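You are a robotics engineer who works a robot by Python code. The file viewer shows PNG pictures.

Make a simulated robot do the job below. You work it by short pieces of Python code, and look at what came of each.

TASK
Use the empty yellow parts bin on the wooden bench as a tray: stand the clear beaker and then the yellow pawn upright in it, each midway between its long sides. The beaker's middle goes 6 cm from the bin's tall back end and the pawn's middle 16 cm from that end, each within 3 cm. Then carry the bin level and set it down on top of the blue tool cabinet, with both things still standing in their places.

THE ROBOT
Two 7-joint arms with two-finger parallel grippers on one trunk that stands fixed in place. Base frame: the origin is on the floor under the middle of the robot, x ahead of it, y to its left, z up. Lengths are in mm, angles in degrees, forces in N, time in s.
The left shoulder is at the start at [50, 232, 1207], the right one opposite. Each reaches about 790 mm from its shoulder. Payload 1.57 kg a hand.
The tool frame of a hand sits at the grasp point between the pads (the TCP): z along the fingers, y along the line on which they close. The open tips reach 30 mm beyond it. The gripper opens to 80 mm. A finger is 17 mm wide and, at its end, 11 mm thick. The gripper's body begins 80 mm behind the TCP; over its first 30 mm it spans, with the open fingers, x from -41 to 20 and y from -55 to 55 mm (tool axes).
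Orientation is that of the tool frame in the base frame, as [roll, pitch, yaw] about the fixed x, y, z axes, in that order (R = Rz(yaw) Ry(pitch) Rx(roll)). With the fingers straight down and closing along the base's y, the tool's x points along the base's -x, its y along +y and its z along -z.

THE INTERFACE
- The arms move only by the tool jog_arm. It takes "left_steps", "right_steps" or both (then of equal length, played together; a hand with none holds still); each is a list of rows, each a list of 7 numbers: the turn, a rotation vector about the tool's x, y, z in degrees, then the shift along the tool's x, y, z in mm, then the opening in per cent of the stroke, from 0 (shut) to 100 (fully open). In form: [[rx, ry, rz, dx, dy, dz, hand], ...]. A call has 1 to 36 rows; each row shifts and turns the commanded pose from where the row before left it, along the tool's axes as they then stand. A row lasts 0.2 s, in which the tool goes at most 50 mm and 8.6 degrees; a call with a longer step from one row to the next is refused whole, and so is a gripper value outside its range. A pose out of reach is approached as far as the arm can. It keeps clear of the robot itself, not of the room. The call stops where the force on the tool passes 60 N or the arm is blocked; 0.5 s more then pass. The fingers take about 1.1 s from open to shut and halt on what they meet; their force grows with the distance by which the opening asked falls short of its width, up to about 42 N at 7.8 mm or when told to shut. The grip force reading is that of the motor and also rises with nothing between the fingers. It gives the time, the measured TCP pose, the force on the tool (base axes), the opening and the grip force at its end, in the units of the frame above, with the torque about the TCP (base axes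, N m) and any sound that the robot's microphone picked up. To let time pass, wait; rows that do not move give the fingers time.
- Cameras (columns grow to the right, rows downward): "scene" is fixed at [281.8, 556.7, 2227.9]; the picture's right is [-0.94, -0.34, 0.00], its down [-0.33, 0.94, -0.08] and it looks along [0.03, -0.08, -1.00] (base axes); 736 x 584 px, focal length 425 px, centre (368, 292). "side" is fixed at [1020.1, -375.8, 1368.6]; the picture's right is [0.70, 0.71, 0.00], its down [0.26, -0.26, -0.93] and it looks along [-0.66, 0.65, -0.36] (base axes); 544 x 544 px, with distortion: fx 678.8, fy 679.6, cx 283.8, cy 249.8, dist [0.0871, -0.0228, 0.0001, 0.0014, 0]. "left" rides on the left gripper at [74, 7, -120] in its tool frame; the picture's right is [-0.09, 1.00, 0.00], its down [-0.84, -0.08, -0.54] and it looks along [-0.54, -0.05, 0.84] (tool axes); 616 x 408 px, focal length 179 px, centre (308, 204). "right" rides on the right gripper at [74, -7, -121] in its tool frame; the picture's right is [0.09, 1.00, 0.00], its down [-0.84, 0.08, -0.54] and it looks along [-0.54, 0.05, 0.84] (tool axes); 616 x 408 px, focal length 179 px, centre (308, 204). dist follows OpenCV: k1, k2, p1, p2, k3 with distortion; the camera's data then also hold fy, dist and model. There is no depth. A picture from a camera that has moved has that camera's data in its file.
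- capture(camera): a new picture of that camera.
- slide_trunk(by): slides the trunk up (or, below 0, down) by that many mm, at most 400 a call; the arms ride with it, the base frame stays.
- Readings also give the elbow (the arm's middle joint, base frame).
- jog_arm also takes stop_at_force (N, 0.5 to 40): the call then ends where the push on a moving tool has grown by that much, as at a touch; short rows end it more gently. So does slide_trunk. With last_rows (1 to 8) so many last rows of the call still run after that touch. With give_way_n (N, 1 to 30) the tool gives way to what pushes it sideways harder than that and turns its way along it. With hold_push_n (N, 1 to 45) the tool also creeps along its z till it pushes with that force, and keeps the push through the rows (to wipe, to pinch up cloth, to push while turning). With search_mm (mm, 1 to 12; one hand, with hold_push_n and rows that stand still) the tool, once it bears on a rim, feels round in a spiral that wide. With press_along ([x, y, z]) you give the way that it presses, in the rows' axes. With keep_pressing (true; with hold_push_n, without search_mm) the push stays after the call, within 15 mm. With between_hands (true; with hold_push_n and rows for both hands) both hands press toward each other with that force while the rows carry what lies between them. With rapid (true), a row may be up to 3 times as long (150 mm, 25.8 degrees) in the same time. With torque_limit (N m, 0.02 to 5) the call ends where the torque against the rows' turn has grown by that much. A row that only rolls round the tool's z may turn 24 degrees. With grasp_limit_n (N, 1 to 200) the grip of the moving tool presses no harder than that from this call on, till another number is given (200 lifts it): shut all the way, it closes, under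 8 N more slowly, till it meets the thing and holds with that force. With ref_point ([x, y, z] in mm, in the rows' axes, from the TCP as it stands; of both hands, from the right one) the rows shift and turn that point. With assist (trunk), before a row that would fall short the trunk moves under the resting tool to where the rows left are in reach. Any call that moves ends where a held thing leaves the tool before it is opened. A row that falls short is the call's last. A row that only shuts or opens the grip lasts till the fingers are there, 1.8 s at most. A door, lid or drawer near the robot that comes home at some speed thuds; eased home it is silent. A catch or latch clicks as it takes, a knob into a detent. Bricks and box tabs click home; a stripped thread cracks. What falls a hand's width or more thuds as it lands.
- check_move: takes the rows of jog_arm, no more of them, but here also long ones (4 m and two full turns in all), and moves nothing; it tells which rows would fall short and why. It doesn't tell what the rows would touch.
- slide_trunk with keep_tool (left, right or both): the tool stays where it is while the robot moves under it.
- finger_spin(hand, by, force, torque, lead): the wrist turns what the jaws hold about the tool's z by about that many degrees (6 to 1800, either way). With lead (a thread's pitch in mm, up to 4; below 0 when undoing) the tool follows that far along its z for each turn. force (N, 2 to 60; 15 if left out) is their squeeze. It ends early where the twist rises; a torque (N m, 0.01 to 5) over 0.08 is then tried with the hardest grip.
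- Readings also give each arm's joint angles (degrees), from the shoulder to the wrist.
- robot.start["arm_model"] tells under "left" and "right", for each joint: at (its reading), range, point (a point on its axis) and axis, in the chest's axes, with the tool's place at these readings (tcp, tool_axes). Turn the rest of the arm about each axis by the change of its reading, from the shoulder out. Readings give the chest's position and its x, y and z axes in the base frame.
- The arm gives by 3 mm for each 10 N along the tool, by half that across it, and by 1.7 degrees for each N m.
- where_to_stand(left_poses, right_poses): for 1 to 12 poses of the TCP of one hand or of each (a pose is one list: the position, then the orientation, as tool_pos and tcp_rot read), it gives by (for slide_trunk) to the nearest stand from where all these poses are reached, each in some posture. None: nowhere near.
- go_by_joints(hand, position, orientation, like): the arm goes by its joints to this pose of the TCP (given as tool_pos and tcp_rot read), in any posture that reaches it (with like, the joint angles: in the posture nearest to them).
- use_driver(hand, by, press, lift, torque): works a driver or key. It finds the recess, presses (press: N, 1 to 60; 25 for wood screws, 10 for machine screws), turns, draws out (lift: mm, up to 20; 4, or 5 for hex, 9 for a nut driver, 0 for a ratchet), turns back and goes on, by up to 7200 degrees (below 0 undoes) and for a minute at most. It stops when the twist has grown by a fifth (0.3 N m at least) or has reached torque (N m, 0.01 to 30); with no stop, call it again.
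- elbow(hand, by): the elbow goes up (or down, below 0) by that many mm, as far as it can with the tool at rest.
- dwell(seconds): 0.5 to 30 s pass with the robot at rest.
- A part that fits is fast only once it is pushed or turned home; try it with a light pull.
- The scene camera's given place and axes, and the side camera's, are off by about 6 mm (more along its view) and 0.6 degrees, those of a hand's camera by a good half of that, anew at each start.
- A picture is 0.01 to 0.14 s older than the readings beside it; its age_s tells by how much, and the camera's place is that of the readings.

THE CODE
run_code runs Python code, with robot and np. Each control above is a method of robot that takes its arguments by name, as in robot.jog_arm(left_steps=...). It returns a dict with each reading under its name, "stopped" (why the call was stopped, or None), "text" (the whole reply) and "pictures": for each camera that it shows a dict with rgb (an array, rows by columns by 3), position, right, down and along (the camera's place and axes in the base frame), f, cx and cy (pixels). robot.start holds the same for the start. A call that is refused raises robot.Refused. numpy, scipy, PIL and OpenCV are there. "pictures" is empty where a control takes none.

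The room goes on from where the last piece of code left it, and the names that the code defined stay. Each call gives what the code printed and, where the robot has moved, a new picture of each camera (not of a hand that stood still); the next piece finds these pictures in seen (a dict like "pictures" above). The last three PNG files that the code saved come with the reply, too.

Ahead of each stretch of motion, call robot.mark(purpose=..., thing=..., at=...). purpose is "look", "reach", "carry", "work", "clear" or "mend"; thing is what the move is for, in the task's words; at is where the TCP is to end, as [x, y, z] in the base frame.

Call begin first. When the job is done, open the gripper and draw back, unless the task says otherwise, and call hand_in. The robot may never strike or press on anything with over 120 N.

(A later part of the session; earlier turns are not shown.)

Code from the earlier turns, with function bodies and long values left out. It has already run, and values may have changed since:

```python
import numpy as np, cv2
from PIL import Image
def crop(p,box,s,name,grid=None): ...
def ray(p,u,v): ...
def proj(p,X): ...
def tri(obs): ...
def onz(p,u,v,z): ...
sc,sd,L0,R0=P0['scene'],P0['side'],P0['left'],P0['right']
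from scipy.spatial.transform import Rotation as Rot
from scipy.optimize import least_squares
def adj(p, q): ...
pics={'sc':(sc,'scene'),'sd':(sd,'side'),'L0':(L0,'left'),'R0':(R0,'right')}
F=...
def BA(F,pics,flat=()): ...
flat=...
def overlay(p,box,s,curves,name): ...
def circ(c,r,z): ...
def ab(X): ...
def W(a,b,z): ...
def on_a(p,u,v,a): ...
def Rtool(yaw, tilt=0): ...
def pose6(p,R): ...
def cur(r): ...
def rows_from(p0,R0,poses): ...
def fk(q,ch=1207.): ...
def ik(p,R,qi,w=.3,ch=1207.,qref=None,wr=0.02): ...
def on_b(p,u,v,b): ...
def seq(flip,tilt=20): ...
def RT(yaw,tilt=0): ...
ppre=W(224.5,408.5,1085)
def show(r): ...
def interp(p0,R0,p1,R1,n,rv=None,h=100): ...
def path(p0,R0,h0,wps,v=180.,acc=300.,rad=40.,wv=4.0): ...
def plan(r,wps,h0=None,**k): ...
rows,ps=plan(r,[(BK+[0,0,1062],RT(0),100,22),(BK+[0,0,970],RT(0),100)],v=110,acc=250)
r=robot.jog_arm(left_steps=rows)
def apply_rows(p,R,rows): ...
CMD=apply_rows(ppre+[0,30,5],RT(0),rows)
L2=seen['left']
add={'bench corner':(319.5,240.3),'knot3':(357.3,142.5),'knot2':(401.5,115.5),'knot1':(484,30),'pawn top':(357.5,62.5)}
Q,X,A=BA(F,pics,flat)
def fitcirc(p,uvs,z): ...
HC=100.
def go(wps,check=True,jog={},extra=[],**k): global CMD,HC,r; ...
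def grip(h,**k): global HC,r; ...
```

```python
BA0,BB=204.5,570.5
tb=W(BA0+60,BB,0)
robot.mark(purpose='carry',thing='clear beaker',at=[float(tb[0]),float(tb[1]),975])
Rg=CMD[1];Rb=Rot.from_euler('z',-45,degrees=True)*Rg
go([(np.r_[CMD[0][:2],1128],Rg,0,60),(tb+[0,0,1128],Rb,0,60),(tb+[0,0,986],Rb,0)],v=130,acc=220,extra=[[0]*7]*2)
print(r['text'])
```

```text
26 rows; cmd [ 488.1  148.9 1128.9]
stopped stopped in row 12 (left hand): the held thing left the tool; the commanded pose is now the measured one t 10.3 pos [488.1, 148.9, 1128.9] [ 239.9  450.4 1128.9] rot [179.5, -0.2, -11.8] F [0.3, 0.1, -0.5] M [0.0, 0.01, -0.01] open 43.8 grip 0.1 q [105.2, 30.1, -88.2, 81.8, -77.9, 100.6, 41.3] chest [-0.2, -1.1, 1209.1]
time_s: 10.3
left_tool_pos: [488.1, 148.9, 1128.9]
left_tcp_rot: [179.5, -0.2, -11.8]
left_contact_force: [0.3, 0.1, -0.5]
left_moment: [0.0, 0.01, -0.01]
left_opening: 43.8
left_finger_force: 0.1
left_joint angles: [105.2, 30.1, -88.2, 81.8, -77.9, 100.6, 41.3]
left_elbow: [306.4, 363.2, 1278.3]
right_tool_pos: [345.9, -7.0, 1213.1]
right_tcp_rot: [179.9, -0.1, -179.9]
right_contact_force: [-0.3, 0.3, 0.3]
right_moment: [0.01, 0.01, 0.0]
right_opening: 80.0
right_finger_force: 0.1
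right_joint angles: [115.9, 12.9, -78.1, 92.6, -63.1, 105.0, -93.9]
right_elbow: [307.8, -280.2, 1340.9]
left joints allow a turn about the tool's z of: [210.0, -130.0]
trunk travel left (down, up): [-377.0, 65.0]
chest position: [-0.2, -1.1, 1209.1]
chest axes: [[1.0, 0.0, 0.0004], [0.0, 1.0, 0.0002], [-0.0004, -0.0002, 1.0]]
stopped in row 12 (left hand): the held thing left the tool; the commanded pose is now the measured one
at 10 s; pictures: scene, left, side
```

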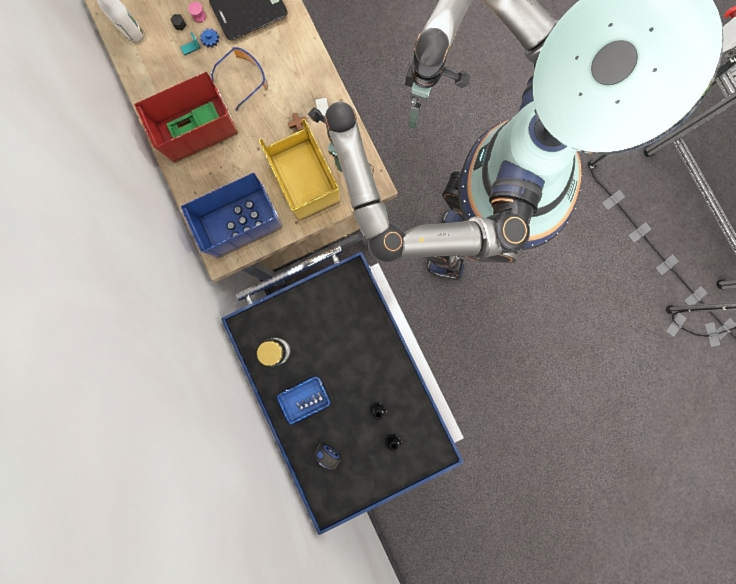

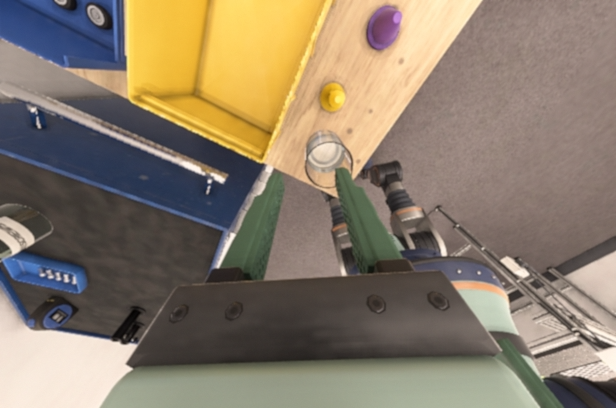

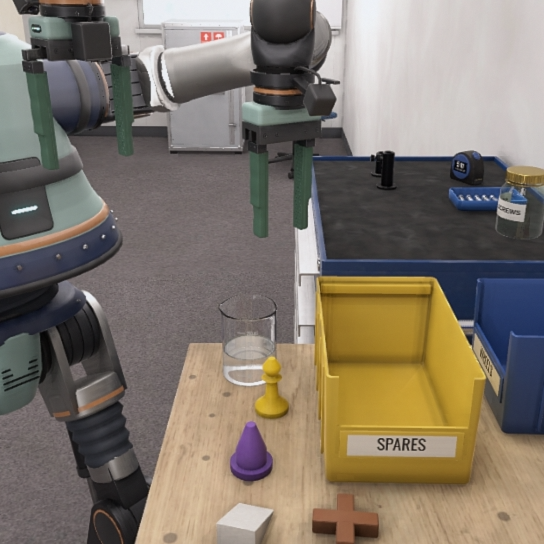

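```python
ps_=path(np.array([453.6,127.4,971.1]),Rg,0,[(np.r_[453.6,127.4,1128],Rg,0,60),(tb+[0,0,1128],Rb,0,60),(tb+[0,0,986],Rb,0)],v=130,acc=220)
for i,x in enumerate(ps_[:13]): print(i+1,x[0].round(1),x[2])
sd3=seen['side'];L3=seen['left']
box=(200,280,310,430)
ims=[Image.fromarray(q['rgb']).crop(box).resize((110*6,150*6),Image.BICUBIC) for q in (sd,sd3)]
o=Image.new('RGB',(1320,900));o.paste(ims[0],(0,0));o.paste(ims[1],(660,0));o.save('a.png')
crop(L3,(270,60,400,220),7,'b.png',10)
```

```text
1 [453.6 127.4 972. ] 0.0
2 [453.6 127.4 977.8] 0.0
3 [453.6 127.4 991.3] 0.0
4 [ 453.6  127.4 1012.1] 0.0
5 [ 453.6  127.4 1036.9] 0.0
6 [ 453.6  127.4 1062.1] 0.0
7 [ 454.7  128.1 1087.1] 0.0
8 [ 460.9  132.1 1109.8] 0.0
9 [ 473.1  140.1 1123.8] 0.0
10 [ 487.8  149.6 1127.9] 0.0
11 [ 502.7  159.3 1128. ] 0.0
12 [ 517.7  169.1 1128. ] 0.0
13 [ 532.6  178.8 1128. ] 0.0
at 10 s; pictures: a.png, b.png
```

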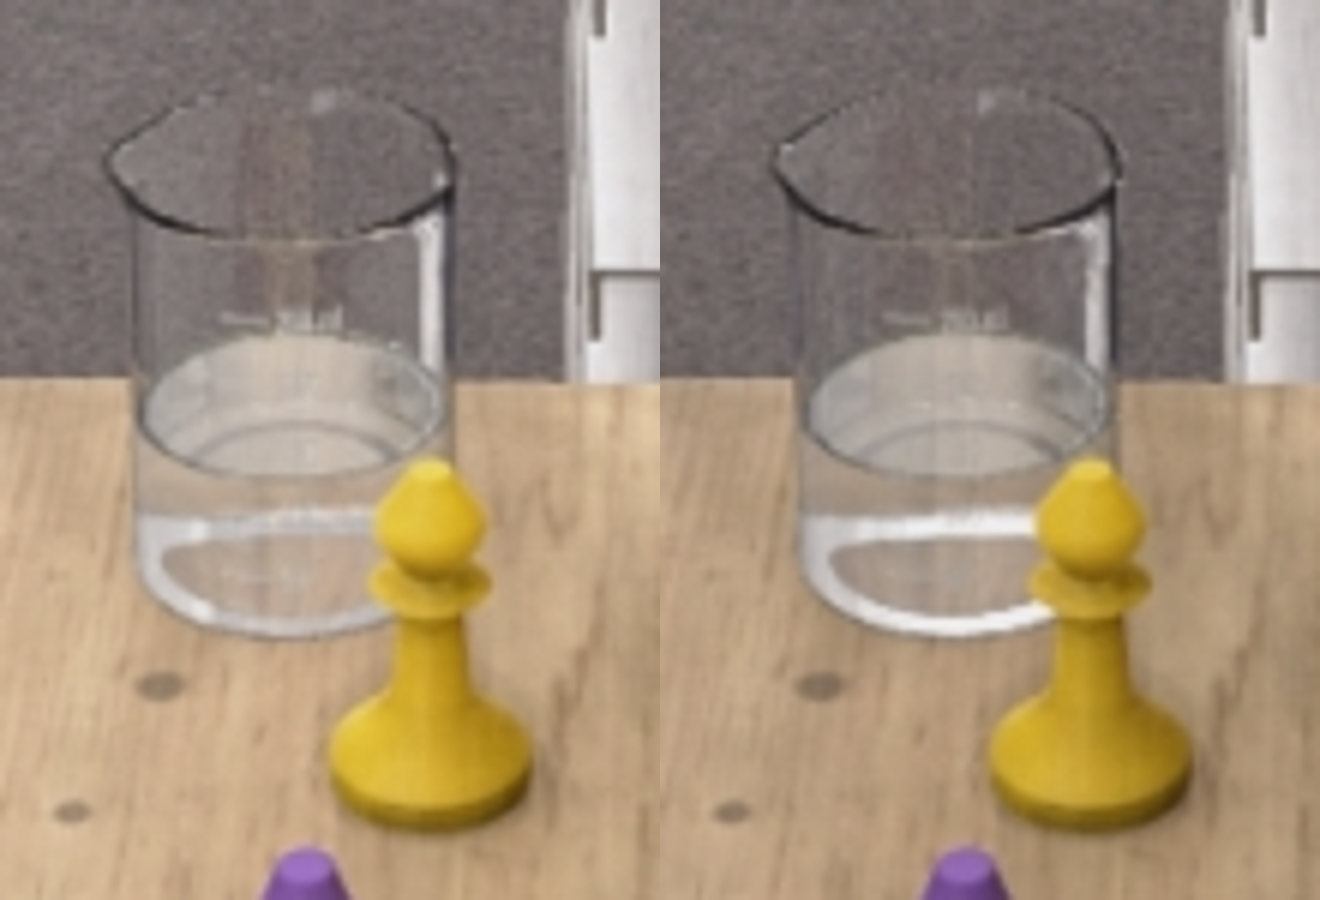

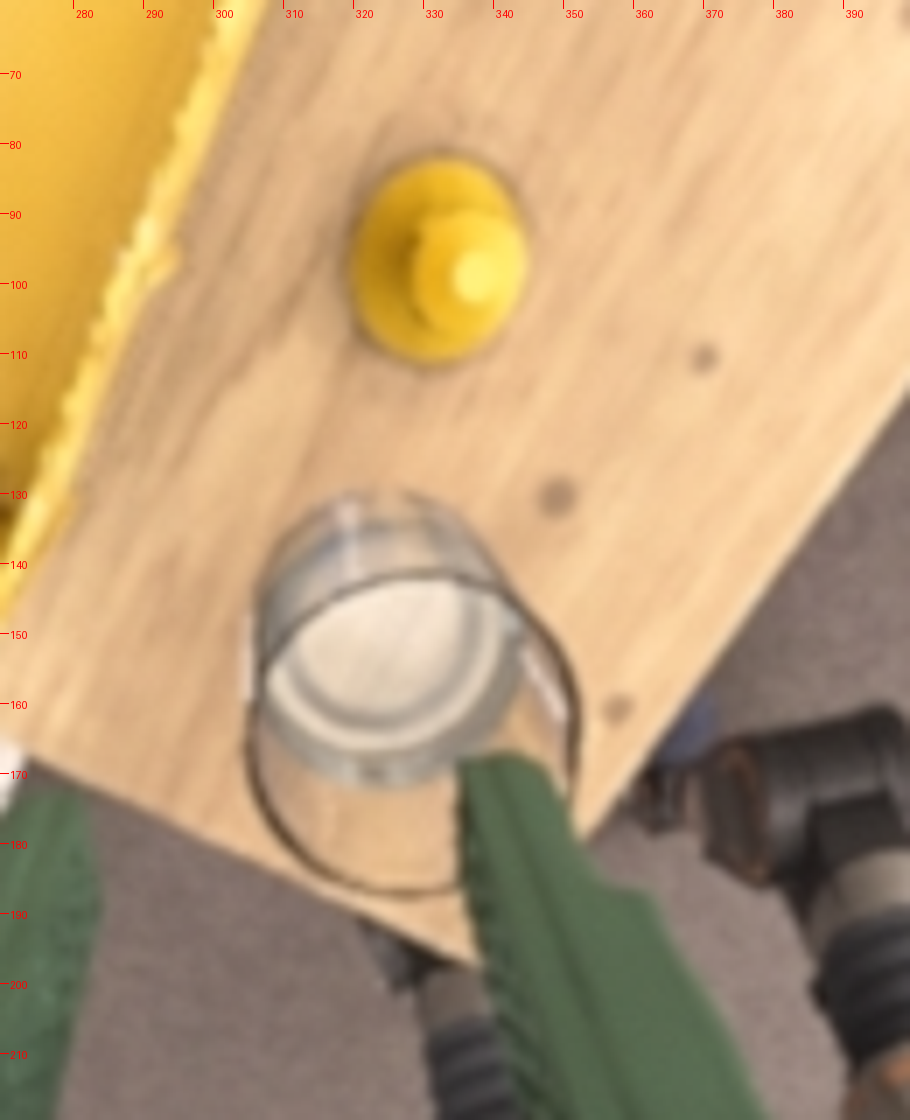

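```python
pics['L3']=(L3,'left')
add={'knot3':(349,130.4),'knot2':(370,110.5),'knot4':(357.7,160.8),'pawn top':(337.3,98.8)}
for n,uv in add.items(): F[n]['L3']=uv
import io,contextlib
with contextlib.redirect_stdout(io.StringIO()): Q,X,A=BA(F,pics,flat)
print({k:v.round(2) for k,v in Q.items()})
for n in add: print(n,X[n].round(1),(proj(A['L3'],X[n])-add[n]).round(1))
for z in (995,997):
    print(z,fitcirc(A['L3'],[(329,141.4),(315,146),(307,155),(305.3,166),(311,180.5),(327,186.8),(341,144),(350,155),(351.7,163)],z))
```

```text
{'scene': array([-0.27, -0.02, -1.91, -0.13,  0.06,  0.28]), 'side': array([ 1.81,  1.57, -2.68,  0.12,  0.32, -0.01]), 'left': array([-0.33,  0.59,  6.02, -0.56, -0.03,  0.06]), 'right': array([-1.74,  2.23,  0.64, -0.2 , -0.17,  0.06])}
knot3 [469.6  75.8 902.4] [0.1 0.4]
knot2 [490.5  35.8 902.4] [0.2 0.6]
knot4 [409.   70.  902.5] [-0.3  0.3]
pawn top [529.9  94.6 969.6] [-0.   0.8]
995 (array([454.5, 128. ,  34.2]), array([ 0.1,  0.3,  0.3, -0.9,  0.1,  0.4,  0.3, -0.5, -0.1]))
997 (array([455.3, 128. ,  34. ]), array([ 0.1,  0.2,  0.3, -0.9,  0.1,  0.4,  0.3, -0.5, -0.1]))
at 10 s; pictures: none, as the robot has not moved
```

```python
BK=np.array([454.3,127.8,0])
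robot.mark(purpose='mend',thing='clear beaker',at=[454.3,127.8,962])
HC=100.
go([(BK+[0,0,1072],RT(8),100,28),(BK+[0,0,962],RT(8),100)],v=115,acc=250)
L4=robot.capture(camera='left')['pictures']['left']
crop(L4,(170,110,450,320),4,'b.png',10)
```

```text
13 rows; cmd [454.3 127.8 962. ]
stopped None t 13.5 pos [455.7, 128.3, 959.0] [231.5 413.  959. ] rot [180.0, 0.1, 7.9] F [-0.3, -0.5, 0.2] M [-0.01, 0.01, 0.0] open 79.9 grip 0.0 q [89.9, 31.8, -97.0, 94.7, -90.5, 83.0, 70.8] chest [0.1, -0.9, 1209.1]
at 14 s; pictures: scene, left, side, b.png
```

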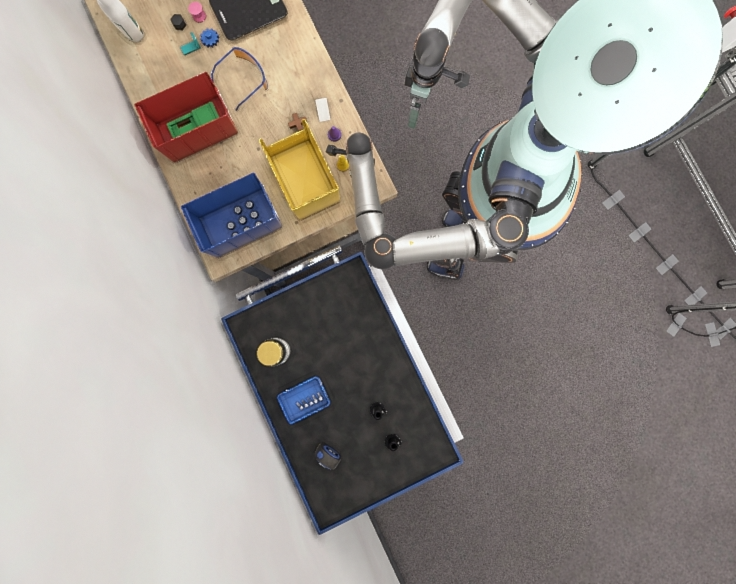

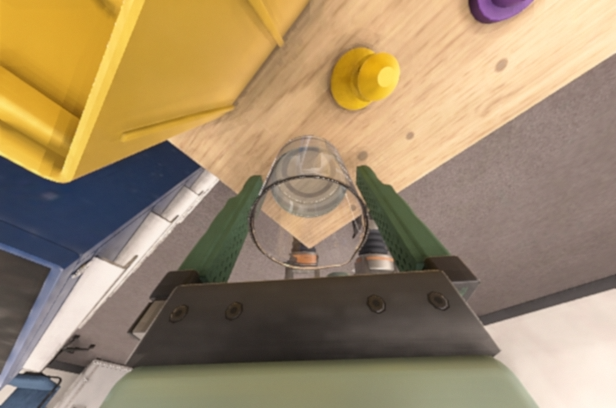

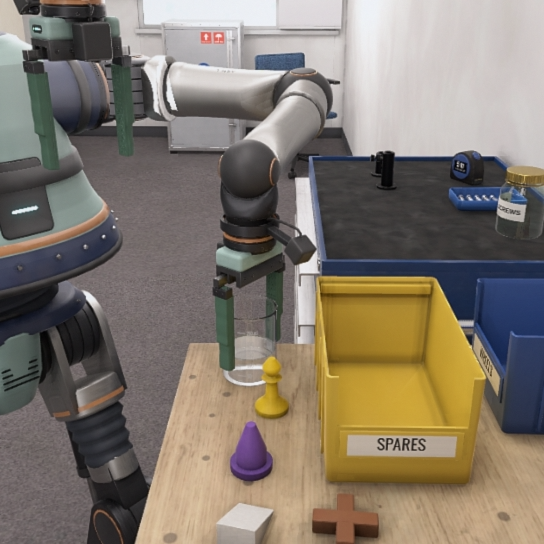

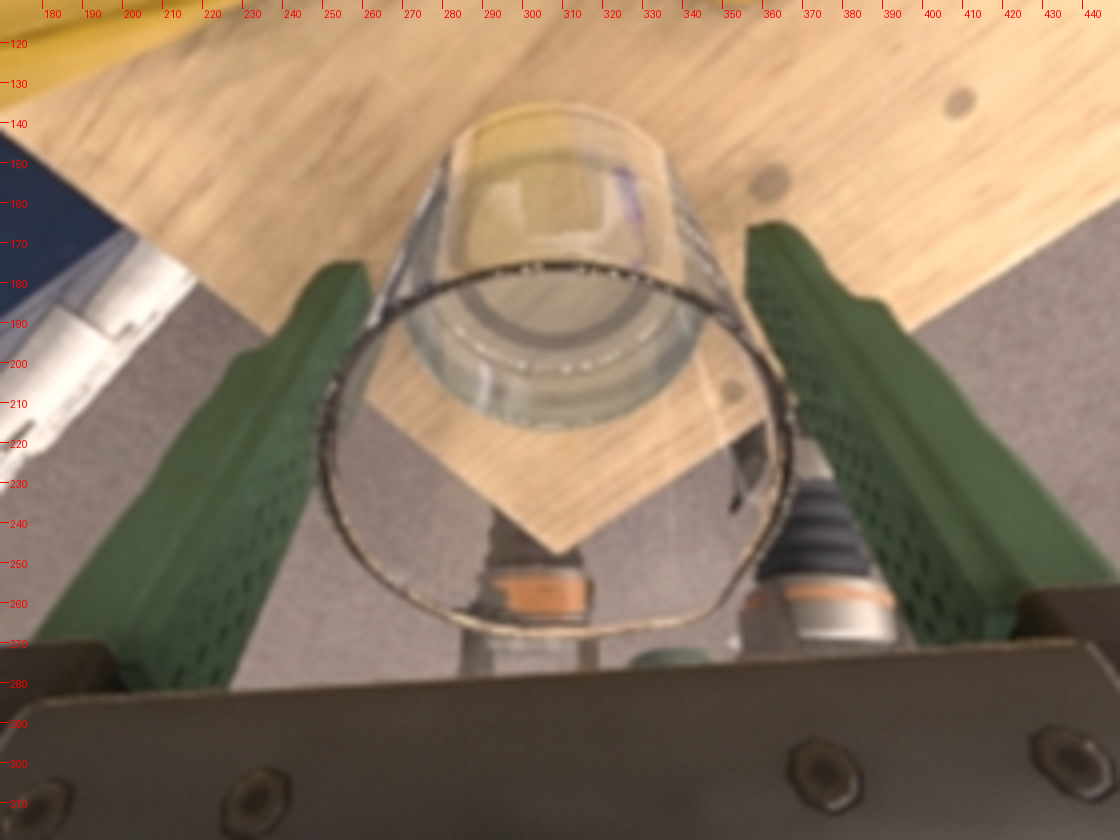

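```python
robot.mark(purpose='mend',thing='clear beaker',at=[454.3,127.8,974])
grip(0,grasp_limit_n=35);print(r.get('left_mean force'))
zg=r['left_tool_pos'][2]
L5=robot.capture(camera='left')['pictures']['left']
go([(CMD[0]+[0,0,12],CMD[1],0)],v=30,acc=100,extra=[[0]*7]*3,check=False);print(r['text'])
crop(robot.capture(camera='side')['pictures']['side'],(190,220,340,430),5,'a.png',10)
```

```text
stopped None t 14.3 pos [455.7, 128.4, 958.8] [231.4 413.  958.8] rot [180.0, 0.1, 7.9] F [-0.3, 1.2, -0.3] M [-0.04, -0.02, 0.02] open 69.9 grip 32.9 q [89.8, 31.9, -97.0, 94.7, -90.5, 83.0, 70.8] chest [0.1, -0.9, 1209.1]
[-0.07, 0.29, -0.22]
8 rows; cmd [454.3 127.8 974. ]
stopped None t 16.0 pos [455.0, 128.5, 972.5] [230.9 412.6 972.5] rot [180.0, 0.1, 7.9] F [0.3, -0.3, -2.7] M [-0.02, -0.01, -0.01] open 69.9 grip 33.2 q [91.1, 32.2, -97.0, 95.5, -89.5, 83.6, 71.1] chest [-1.0, 0.5, 1211.9]
time_s: 16.0
left_tool_pos: [455.0, 128.5, 972.5]
left_tcp_rot: [180.0, 0.1, 7.9]
left_contact_force: [0.3, -0.3, -2.7]
left_mean force: [-0.15, 0.05, -2.28]
left_moment: [-0.02, -0.01, -0.01]
left_opening: 69.9
left_finger_force: 33.2
left_joint angles: [91.1, 32.2, -97.0, 95.5, -89.5, 83.6, 71.1]
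left_elbow: [310.7, 372.2, 1215.0]
right_tool_pos: [346.3, -6.7, 1212.8]
right_tcp_rot: [179.9, -0.1, -179.9]
right_contact_force: [-0.4, -0.6, 1.1]
right_mean force: [0.04, 0.1, -0.04]
right_moment: [-0.02, 0.0, 0.01]
right_opening: 80.0
right_finger_force: 0.0
right_joint angles: [115.6, 13.0, -78.3, 93.0, -63.3, 104.8, -93.8]
right_elbow: [312.0, -282.6, 1340.8]
left joints allow a turn about the tool's z of: [240.0, -100.0]
trunk travel left (down, up): [-377.0, 65.0]
chest position: [-1.0, 0.5, 1211.9]
chest axes: [[1.0, 0.0, -0.0001], [0.0, 1.0, -0.0001], [0.0001, 0.0001, 1.0]]
at 16 s; pictures: scene, left, side, a.png
```

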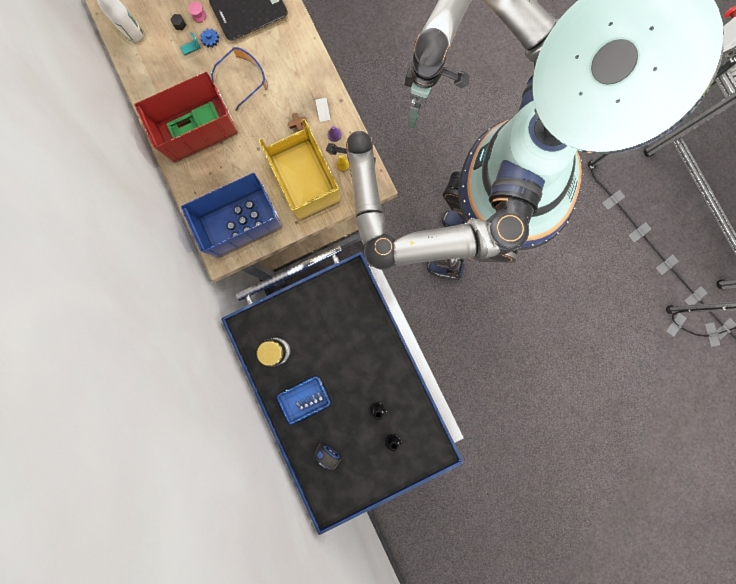

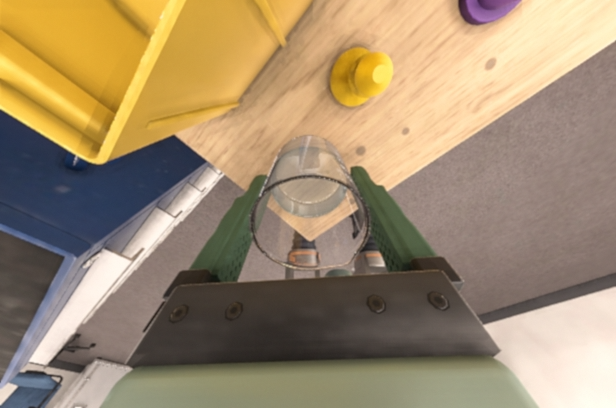

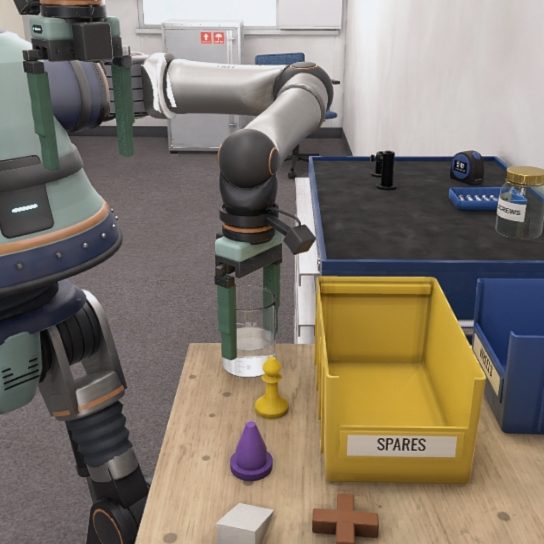

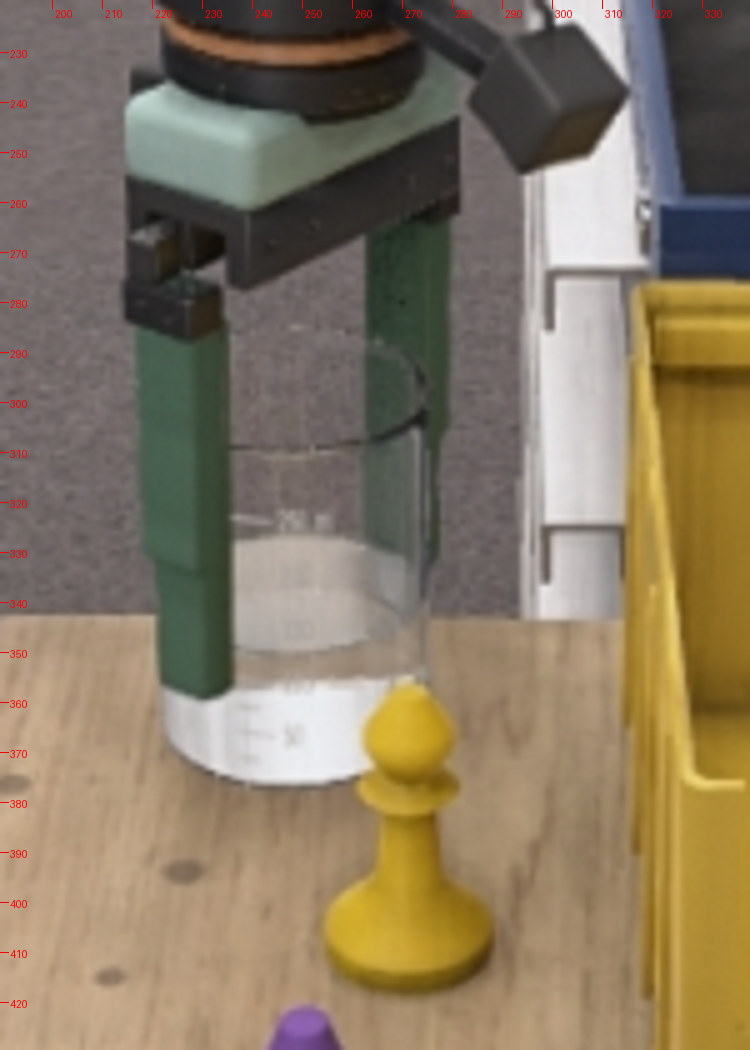

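```python
robot.mark(purpose='carry',thing='clear beaker',at=[float(tb[0]),float(tb[1]),962])
Rg=CMD[1];Rb=Rot.from_euler('z',-48,degrees=True)*Rg
go([(np.r_[CMD[0][:2],1114],Rg,0,55),(tb+[0,0,1114],Rb,0,55),(tb+[0,0,973],Rb,0)],v=115,acc=180,extra=[[0]*7]*2)
print(r.get('left_mean force'))
```

```text
28 rows; cmd [590.4 216.4 973. ]
stopped None t 21.9 pos [592.6, 216.7, 969.9] [265.8 572.3 969.9] rot [179.8, 0.2, -39.6] F [-0.7, 0.0, -1.6] M [-0.01, 0.0, 0.0] open 69.9 grip 32.5 q [87.6, 22.4, -92.0, 48.9, -89.6, 86.5, -13.1] chest [-0.9, 0.6, 1211.9]
[-0.14, -0.05, -2.07]
at 22 s; pictures: scene, left, side
```

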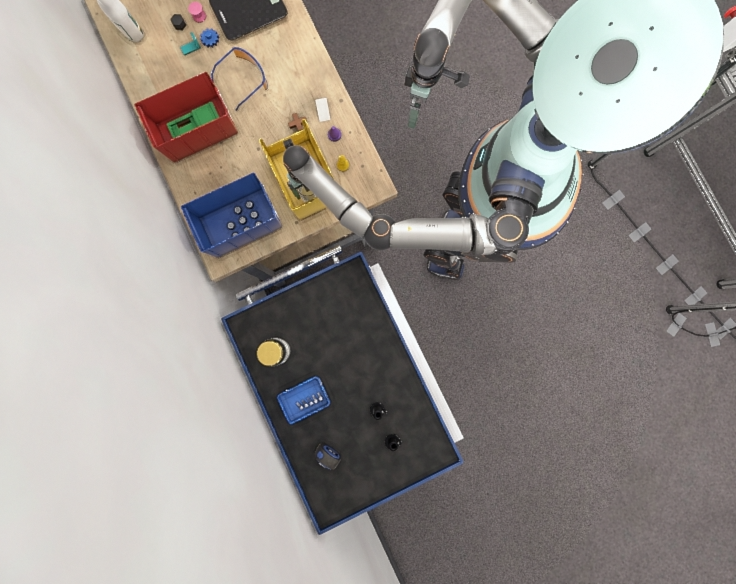

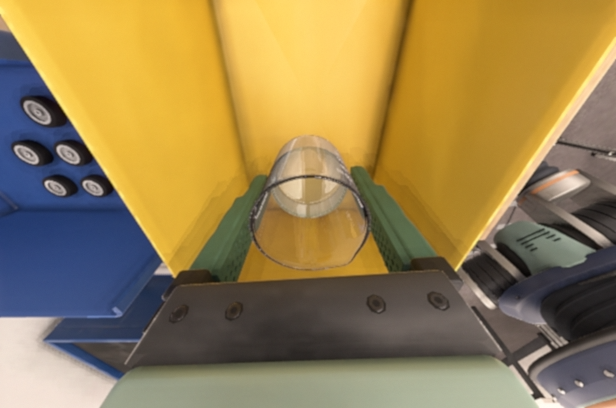

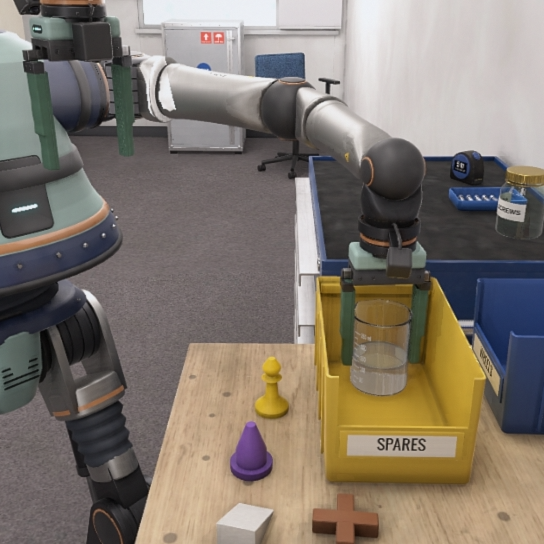

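```python
def touch(dist,step,force,h=0):
    global CMD,r
    n=int(round(dist/step));d=CMD[1].inv().apply([0,0,-step])
    rows=[[0,0,0,*map(float,d),h]]*n
    r=robot.jog_arm(left_steps=rows,stop_at_force=force)
    CMD=apply_rows(*CMD,rows) if r['stopped'] is None else cur(r);show(r);return r
robot.mark(purpose='carry',thing='clear beaker',at=[float(tb[0]),float(tb[1]),962])
touch(16,2,2.0);print(r['text'])
```

```text
stopped stopped in row 6 (left hand): the force on the tool changed by as much as was asked; the commanded pose now lies on the row's line, as far along as the tool got t 23.5 pos [590.8, 217.2, 965.4] [264.2 571.3 965.4] rot [179.8, 0.2, -39.7] F [0.2, -0.5, -0.6] M [0.01, -0.03, -0.04] open 69.9 grip 32.6 q [87.0, 22.8, -92.2, 49.7, -89.8, 85.9, -12.7] chest [-1.0, 0.6, 1211.8]
time_s: 23.5
left_tool_pos: [590.8, 217.2, 965.4]
left_tcp_rot: [179.8, 0.2, -39.7]
left_contact_force: [0.2, -0.5, -0.6]
left_moment: [0.01, -0.03, -0.04]
left_opening: 69.9
left_finger_force: 32.6
left_joint angles: [87.0, 22.8, -92.2, 49.7, -89.8, 85.9, -12.7]
left_elbow: [328.8, 328.2, 1196.0]
right_tool_pos: [346.4, -6.8, 1212.8]
right_tcp_rot: [179.9, -0.1, -179.9]
right_contact_force: [-0.3, 0.5, 0.7]
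right_moment: [0.01, 0.01, 0.03]
right_opening: 80.0
right_finger_force: 0.0
right_joint angles: [115.6, 13.0, -78.3, 93.0, -63.3, 104.8, -93.8]
right_elbow: [312.0, -282.6, 1340.8]
left joints allow a turn about the tool's z of: [160.0, -180.0]
trunk travel left (down, up): [-380.0, 63.0]
chest position: [-1.0, 0.6, 1211.8]
chest axes: [[1.0, 0.0, -0.0001], [0.0, 1.0, -0.0001], [0.0001, 0.0001, 1.0]]
stopped in row 6 (left hand): the force on the tool changed by as much as was asked; the commanded pose now lies on the row's line, as far along as the tool got
at 24 s; pictures: scene, left, side
```

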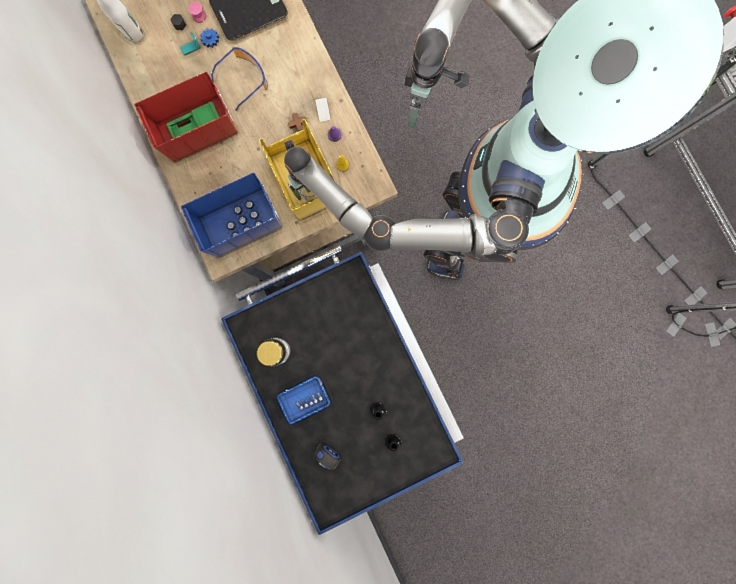

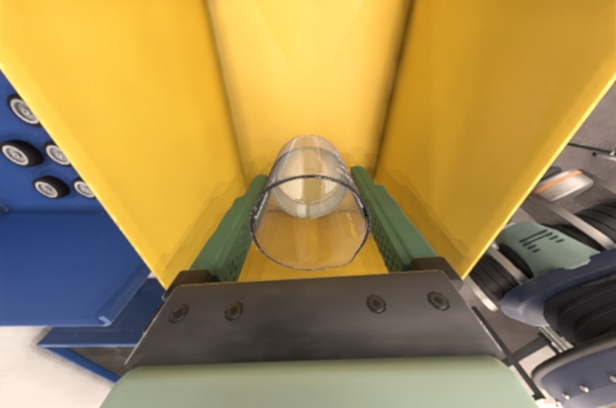

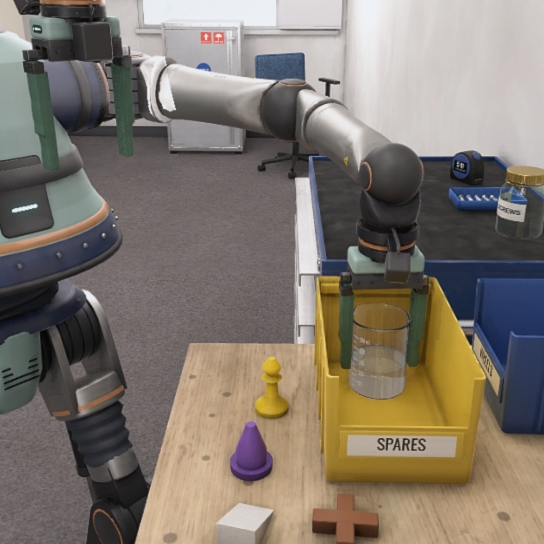

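```python
robot.mark(purpose='clear',thing='clear beaker',at=[float(CMD[0][0]),float(CMD[0][1]),1088])
grip(100)
PW=np.array([529.8,94.5,0]);Rp=RT(-20,20)
pg=PW+[0,0,952]-12*Rp.apply([0,0,1]);print(pg)
if r['left_opening']>78:
    robot.mark(purpose='reach',thing='yellow pawn',at=[float(x) for x in pg])
    go([(np.r_[CMD[0][:2],1090],CMD[1],100,42),(np.r_[pg[:2],1090],Rp,60,42),(pg,Rp,60)],v=150,acc=280)
    crop(robot.capture(camera='side')['pictures']['side'],(190,240,450,440),4,'a.png',10)
    L6=robot.capture(camera='left')['pictures']['left'];crop(L6,(220,110,400,290),5,'b.png',10)
```

```text
stopped None t 24.1 pos [590.9, 217.5, 964.8] [264.  571.6 964.8] rot [179.8, 0.1, -40.0] F [-0.4, -0.2, -0.2] M [0.01, 0.01, 0.01] open 79.8 grip 0.0 q [87.0, 22.9, -92.1, 49.8, -89.8, 85.8, -13.1] chest [-1.0, 0.5, 1211.9]
[525.94327434  95.90373334 963.27631145]
18 rows; cmd [525.9  95.9 963.3]
stopped None t 27.9 pos [525.3, 96.1, 963.2] [303.5 439.4 963.2] rot [-179.9, -20.1, -20.3] F [-0.5, 0.4, -0.2] M [-0.01, -0.02, 0.03] open 48.6 grip 0.2 q [86.2, 30.7, -94.6, 93.9, -108.4, 69.5, 46.6] chest [-1.1, 0.5, 1211.9]
at 28 s; pictures: scene, left, side, a.png, b.png
```

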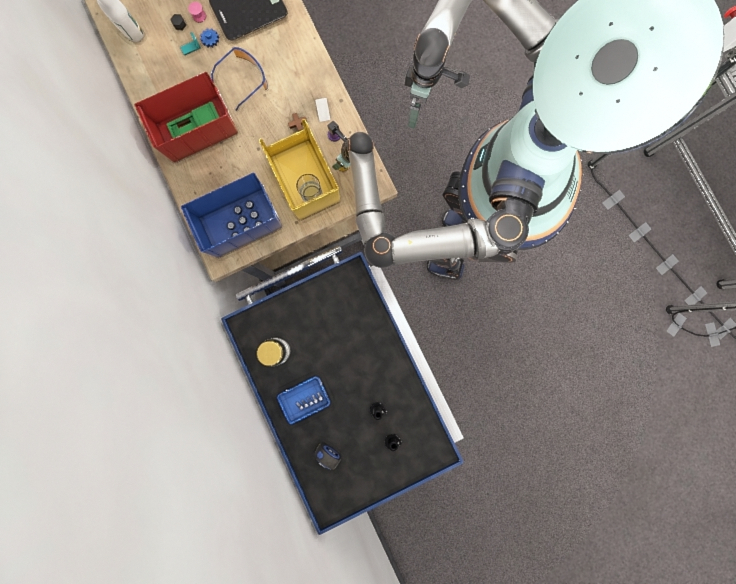

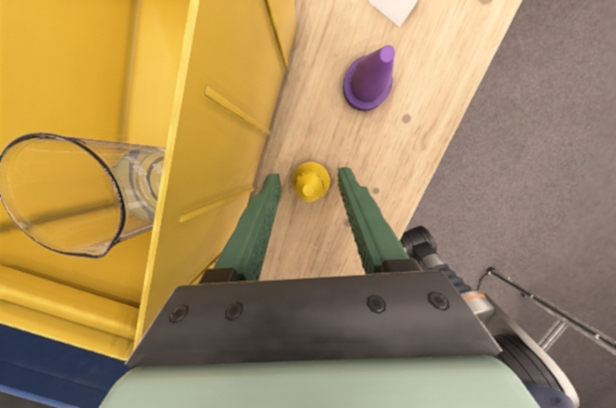

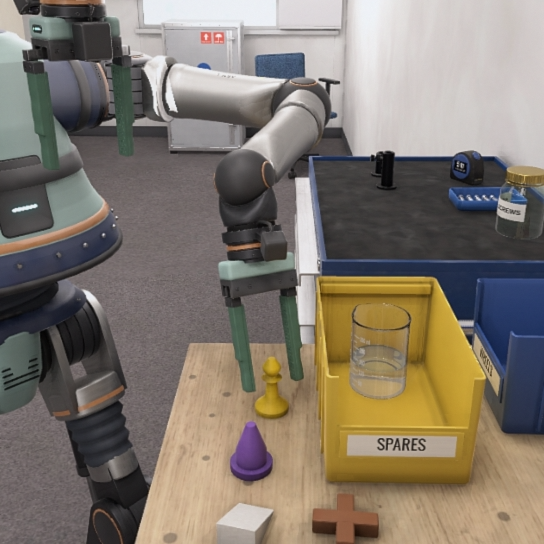

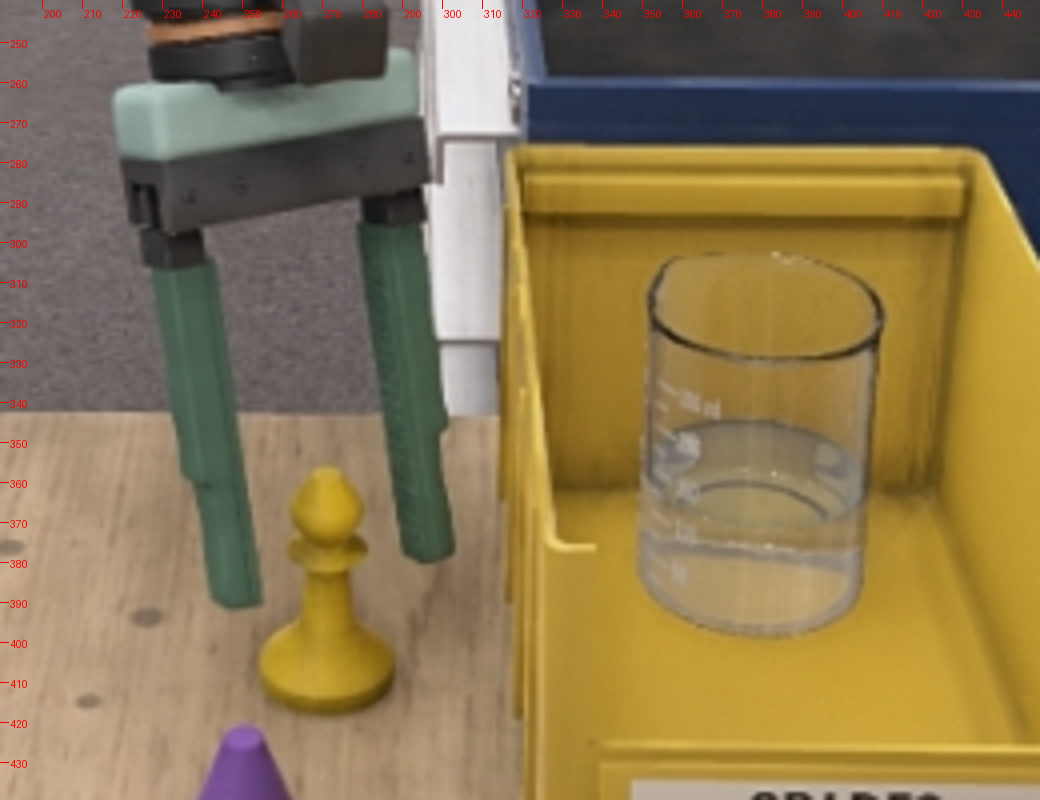

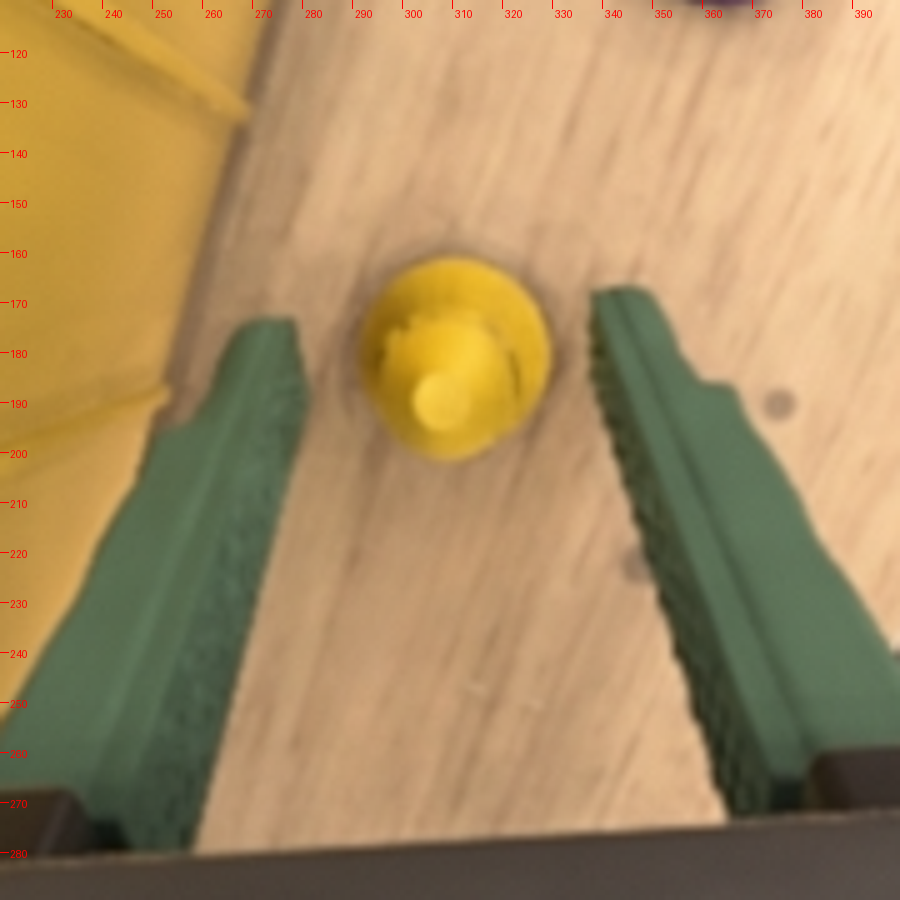

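```python
l=adj(L6,Q['left']);p,R=cur(r)
top=onz(l,307.7,189.8,970);print('pawn top',top,'in tool',R.inv().apply(np.r_[top[:2],952]-p).round(1))
off=R.inv().apply(np.r_[top[:2],952]-p)
if abs(off[0])<4 and abs(off[1])<3:
    robot.mark(purpose='reach',thing='yellow pawn',at=[float(x) for x in pg])
    grip(0,grasp_limit_n=30)
    L7=robot.capture(camera='left')['pictures']['left'];crop(L7,(220,110,400,290),5,'b.png',10)
    crop(robot.capture(camera='side')['pictures']['side'],(220,300,330,430),7,'a.png',10)
```

```text
pawn top [529.2  93.6 970. ] in tool [ 0.4  1.  12.1]
stopped None t 29.7 pos [525.3, 96.0, 963.2] [303.6 439.3 963.2] rot [-179.9, -20.1, -20.3] F [-0.9, 0.0, 0.5] M [0.02, 0.05, 0.02] open 21.9 grip 25.2 q [86.2, 30.7, -94.6, 93.9, -108.4, 69.5, 46.6] chest [-1.1, 0.5, 1211.9]
at 30 s; pictures: scene, left, side, b.png, a.png
```

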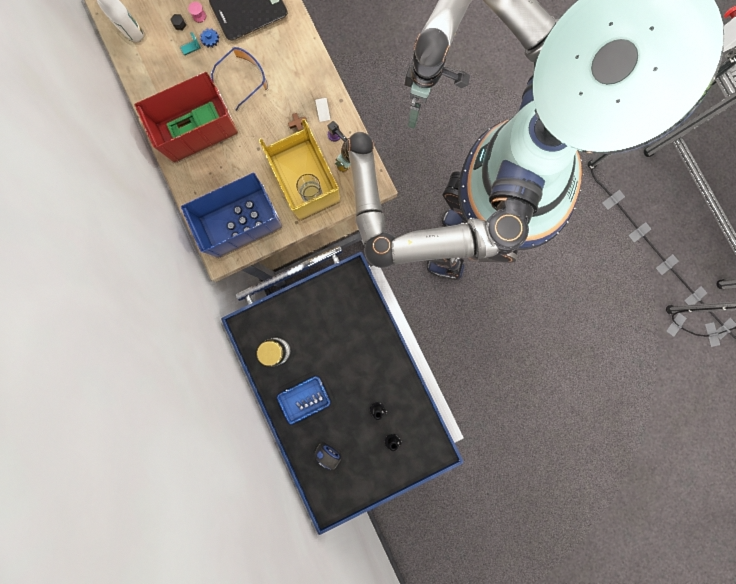

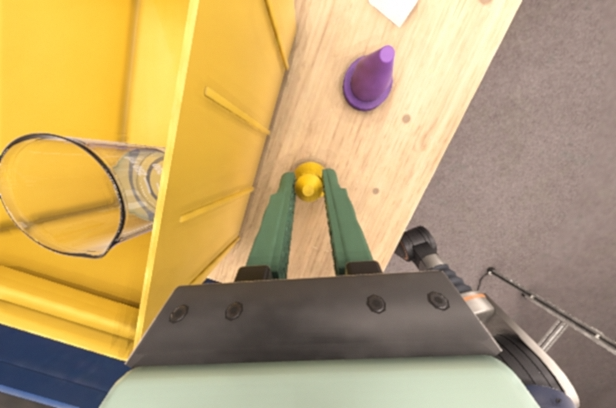

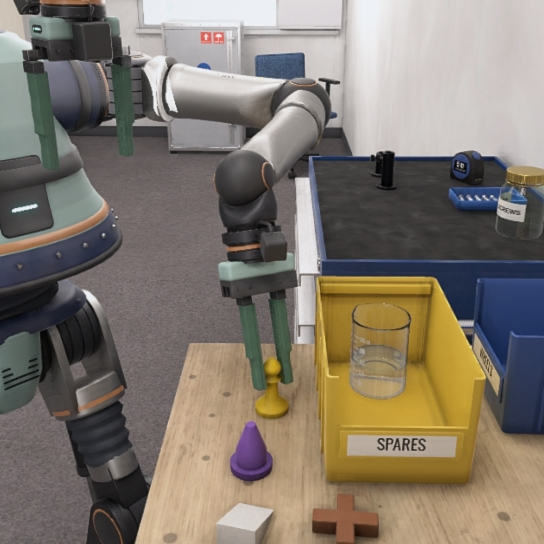

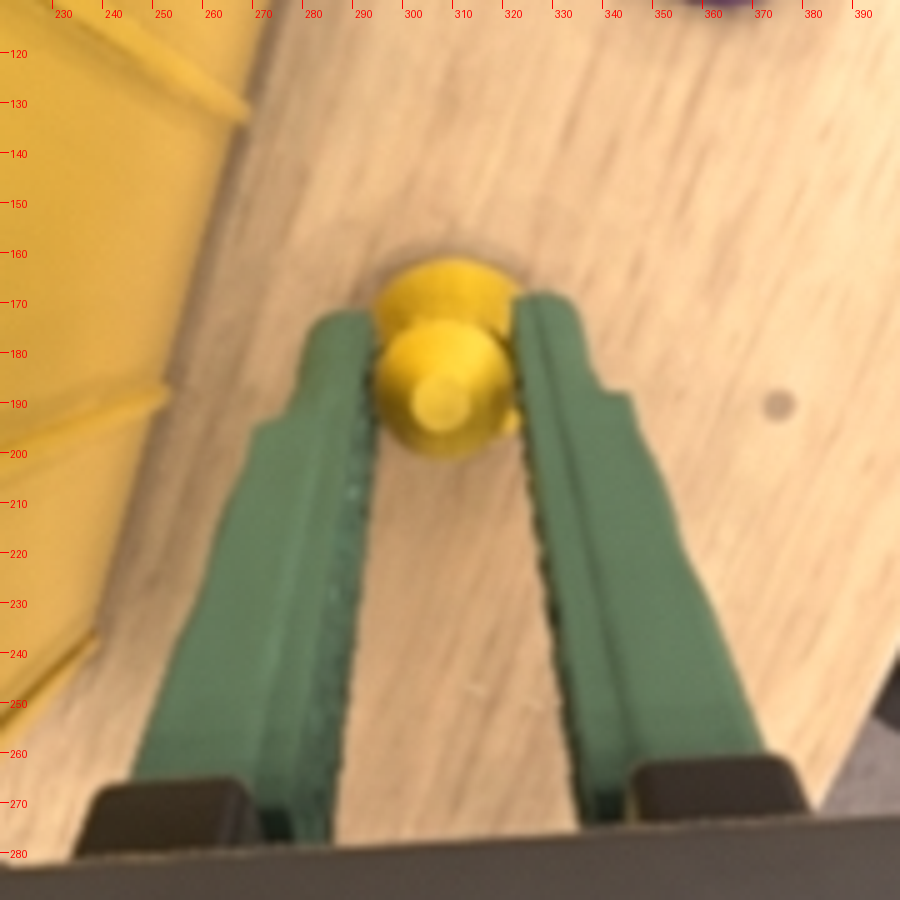

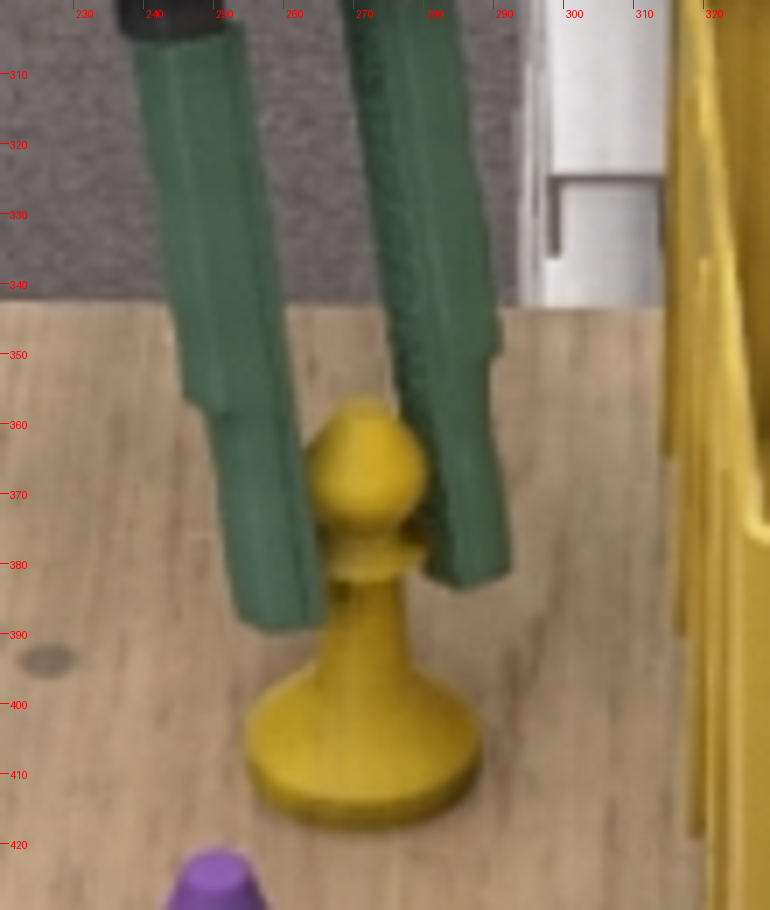

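```python
Rq=Rot.from_euler('z',-18,degrees=True)*CMD[1]
tp=W(BA0+160,BB,0)-12*Rq.apply([0,0,1])*[1,1,0];print(tp)
robot.mark(purpose='carry',thing='yellow pawn',at=[float(tp[0]),float(tp[1]),969])
go([(np.r_[CMD[0][:2],1114],CMD[1],0,50),(tp+[0,0,1114],Rq,0,50),(tp+[0,0,980],Rq,0)],v=135,acc=220)
L8=robot.capture(camera='left')['pictures']['left'];crop(L8,(220,110,400,290),5,'b.png',10)
crop(robot.capture(camera='side')['pictures']['side'],(310,260,490,450),5,'a.png',10)
```

```text
[657.9106538  148.19082044   0.        ]
20 rows; cmd [657.9 148.2 980. ]
stopped None t 34.0 pos [658.0, 148.1, 976.4] [360.6 570.  976.4] rot [-179.7, -20.1, -38.3] F [0.2, -0.6, 1.0] M [0.05, 0.02, 0.02] open 21.9 grip 25.5 q [84.3, 17.1, -84.7, 43.5, -92.2, 68.8, -12.9] chest [-1.1, 0.5, 1211.9]
at 34 s; pictures: scene, left, side, b.png, a.png
```

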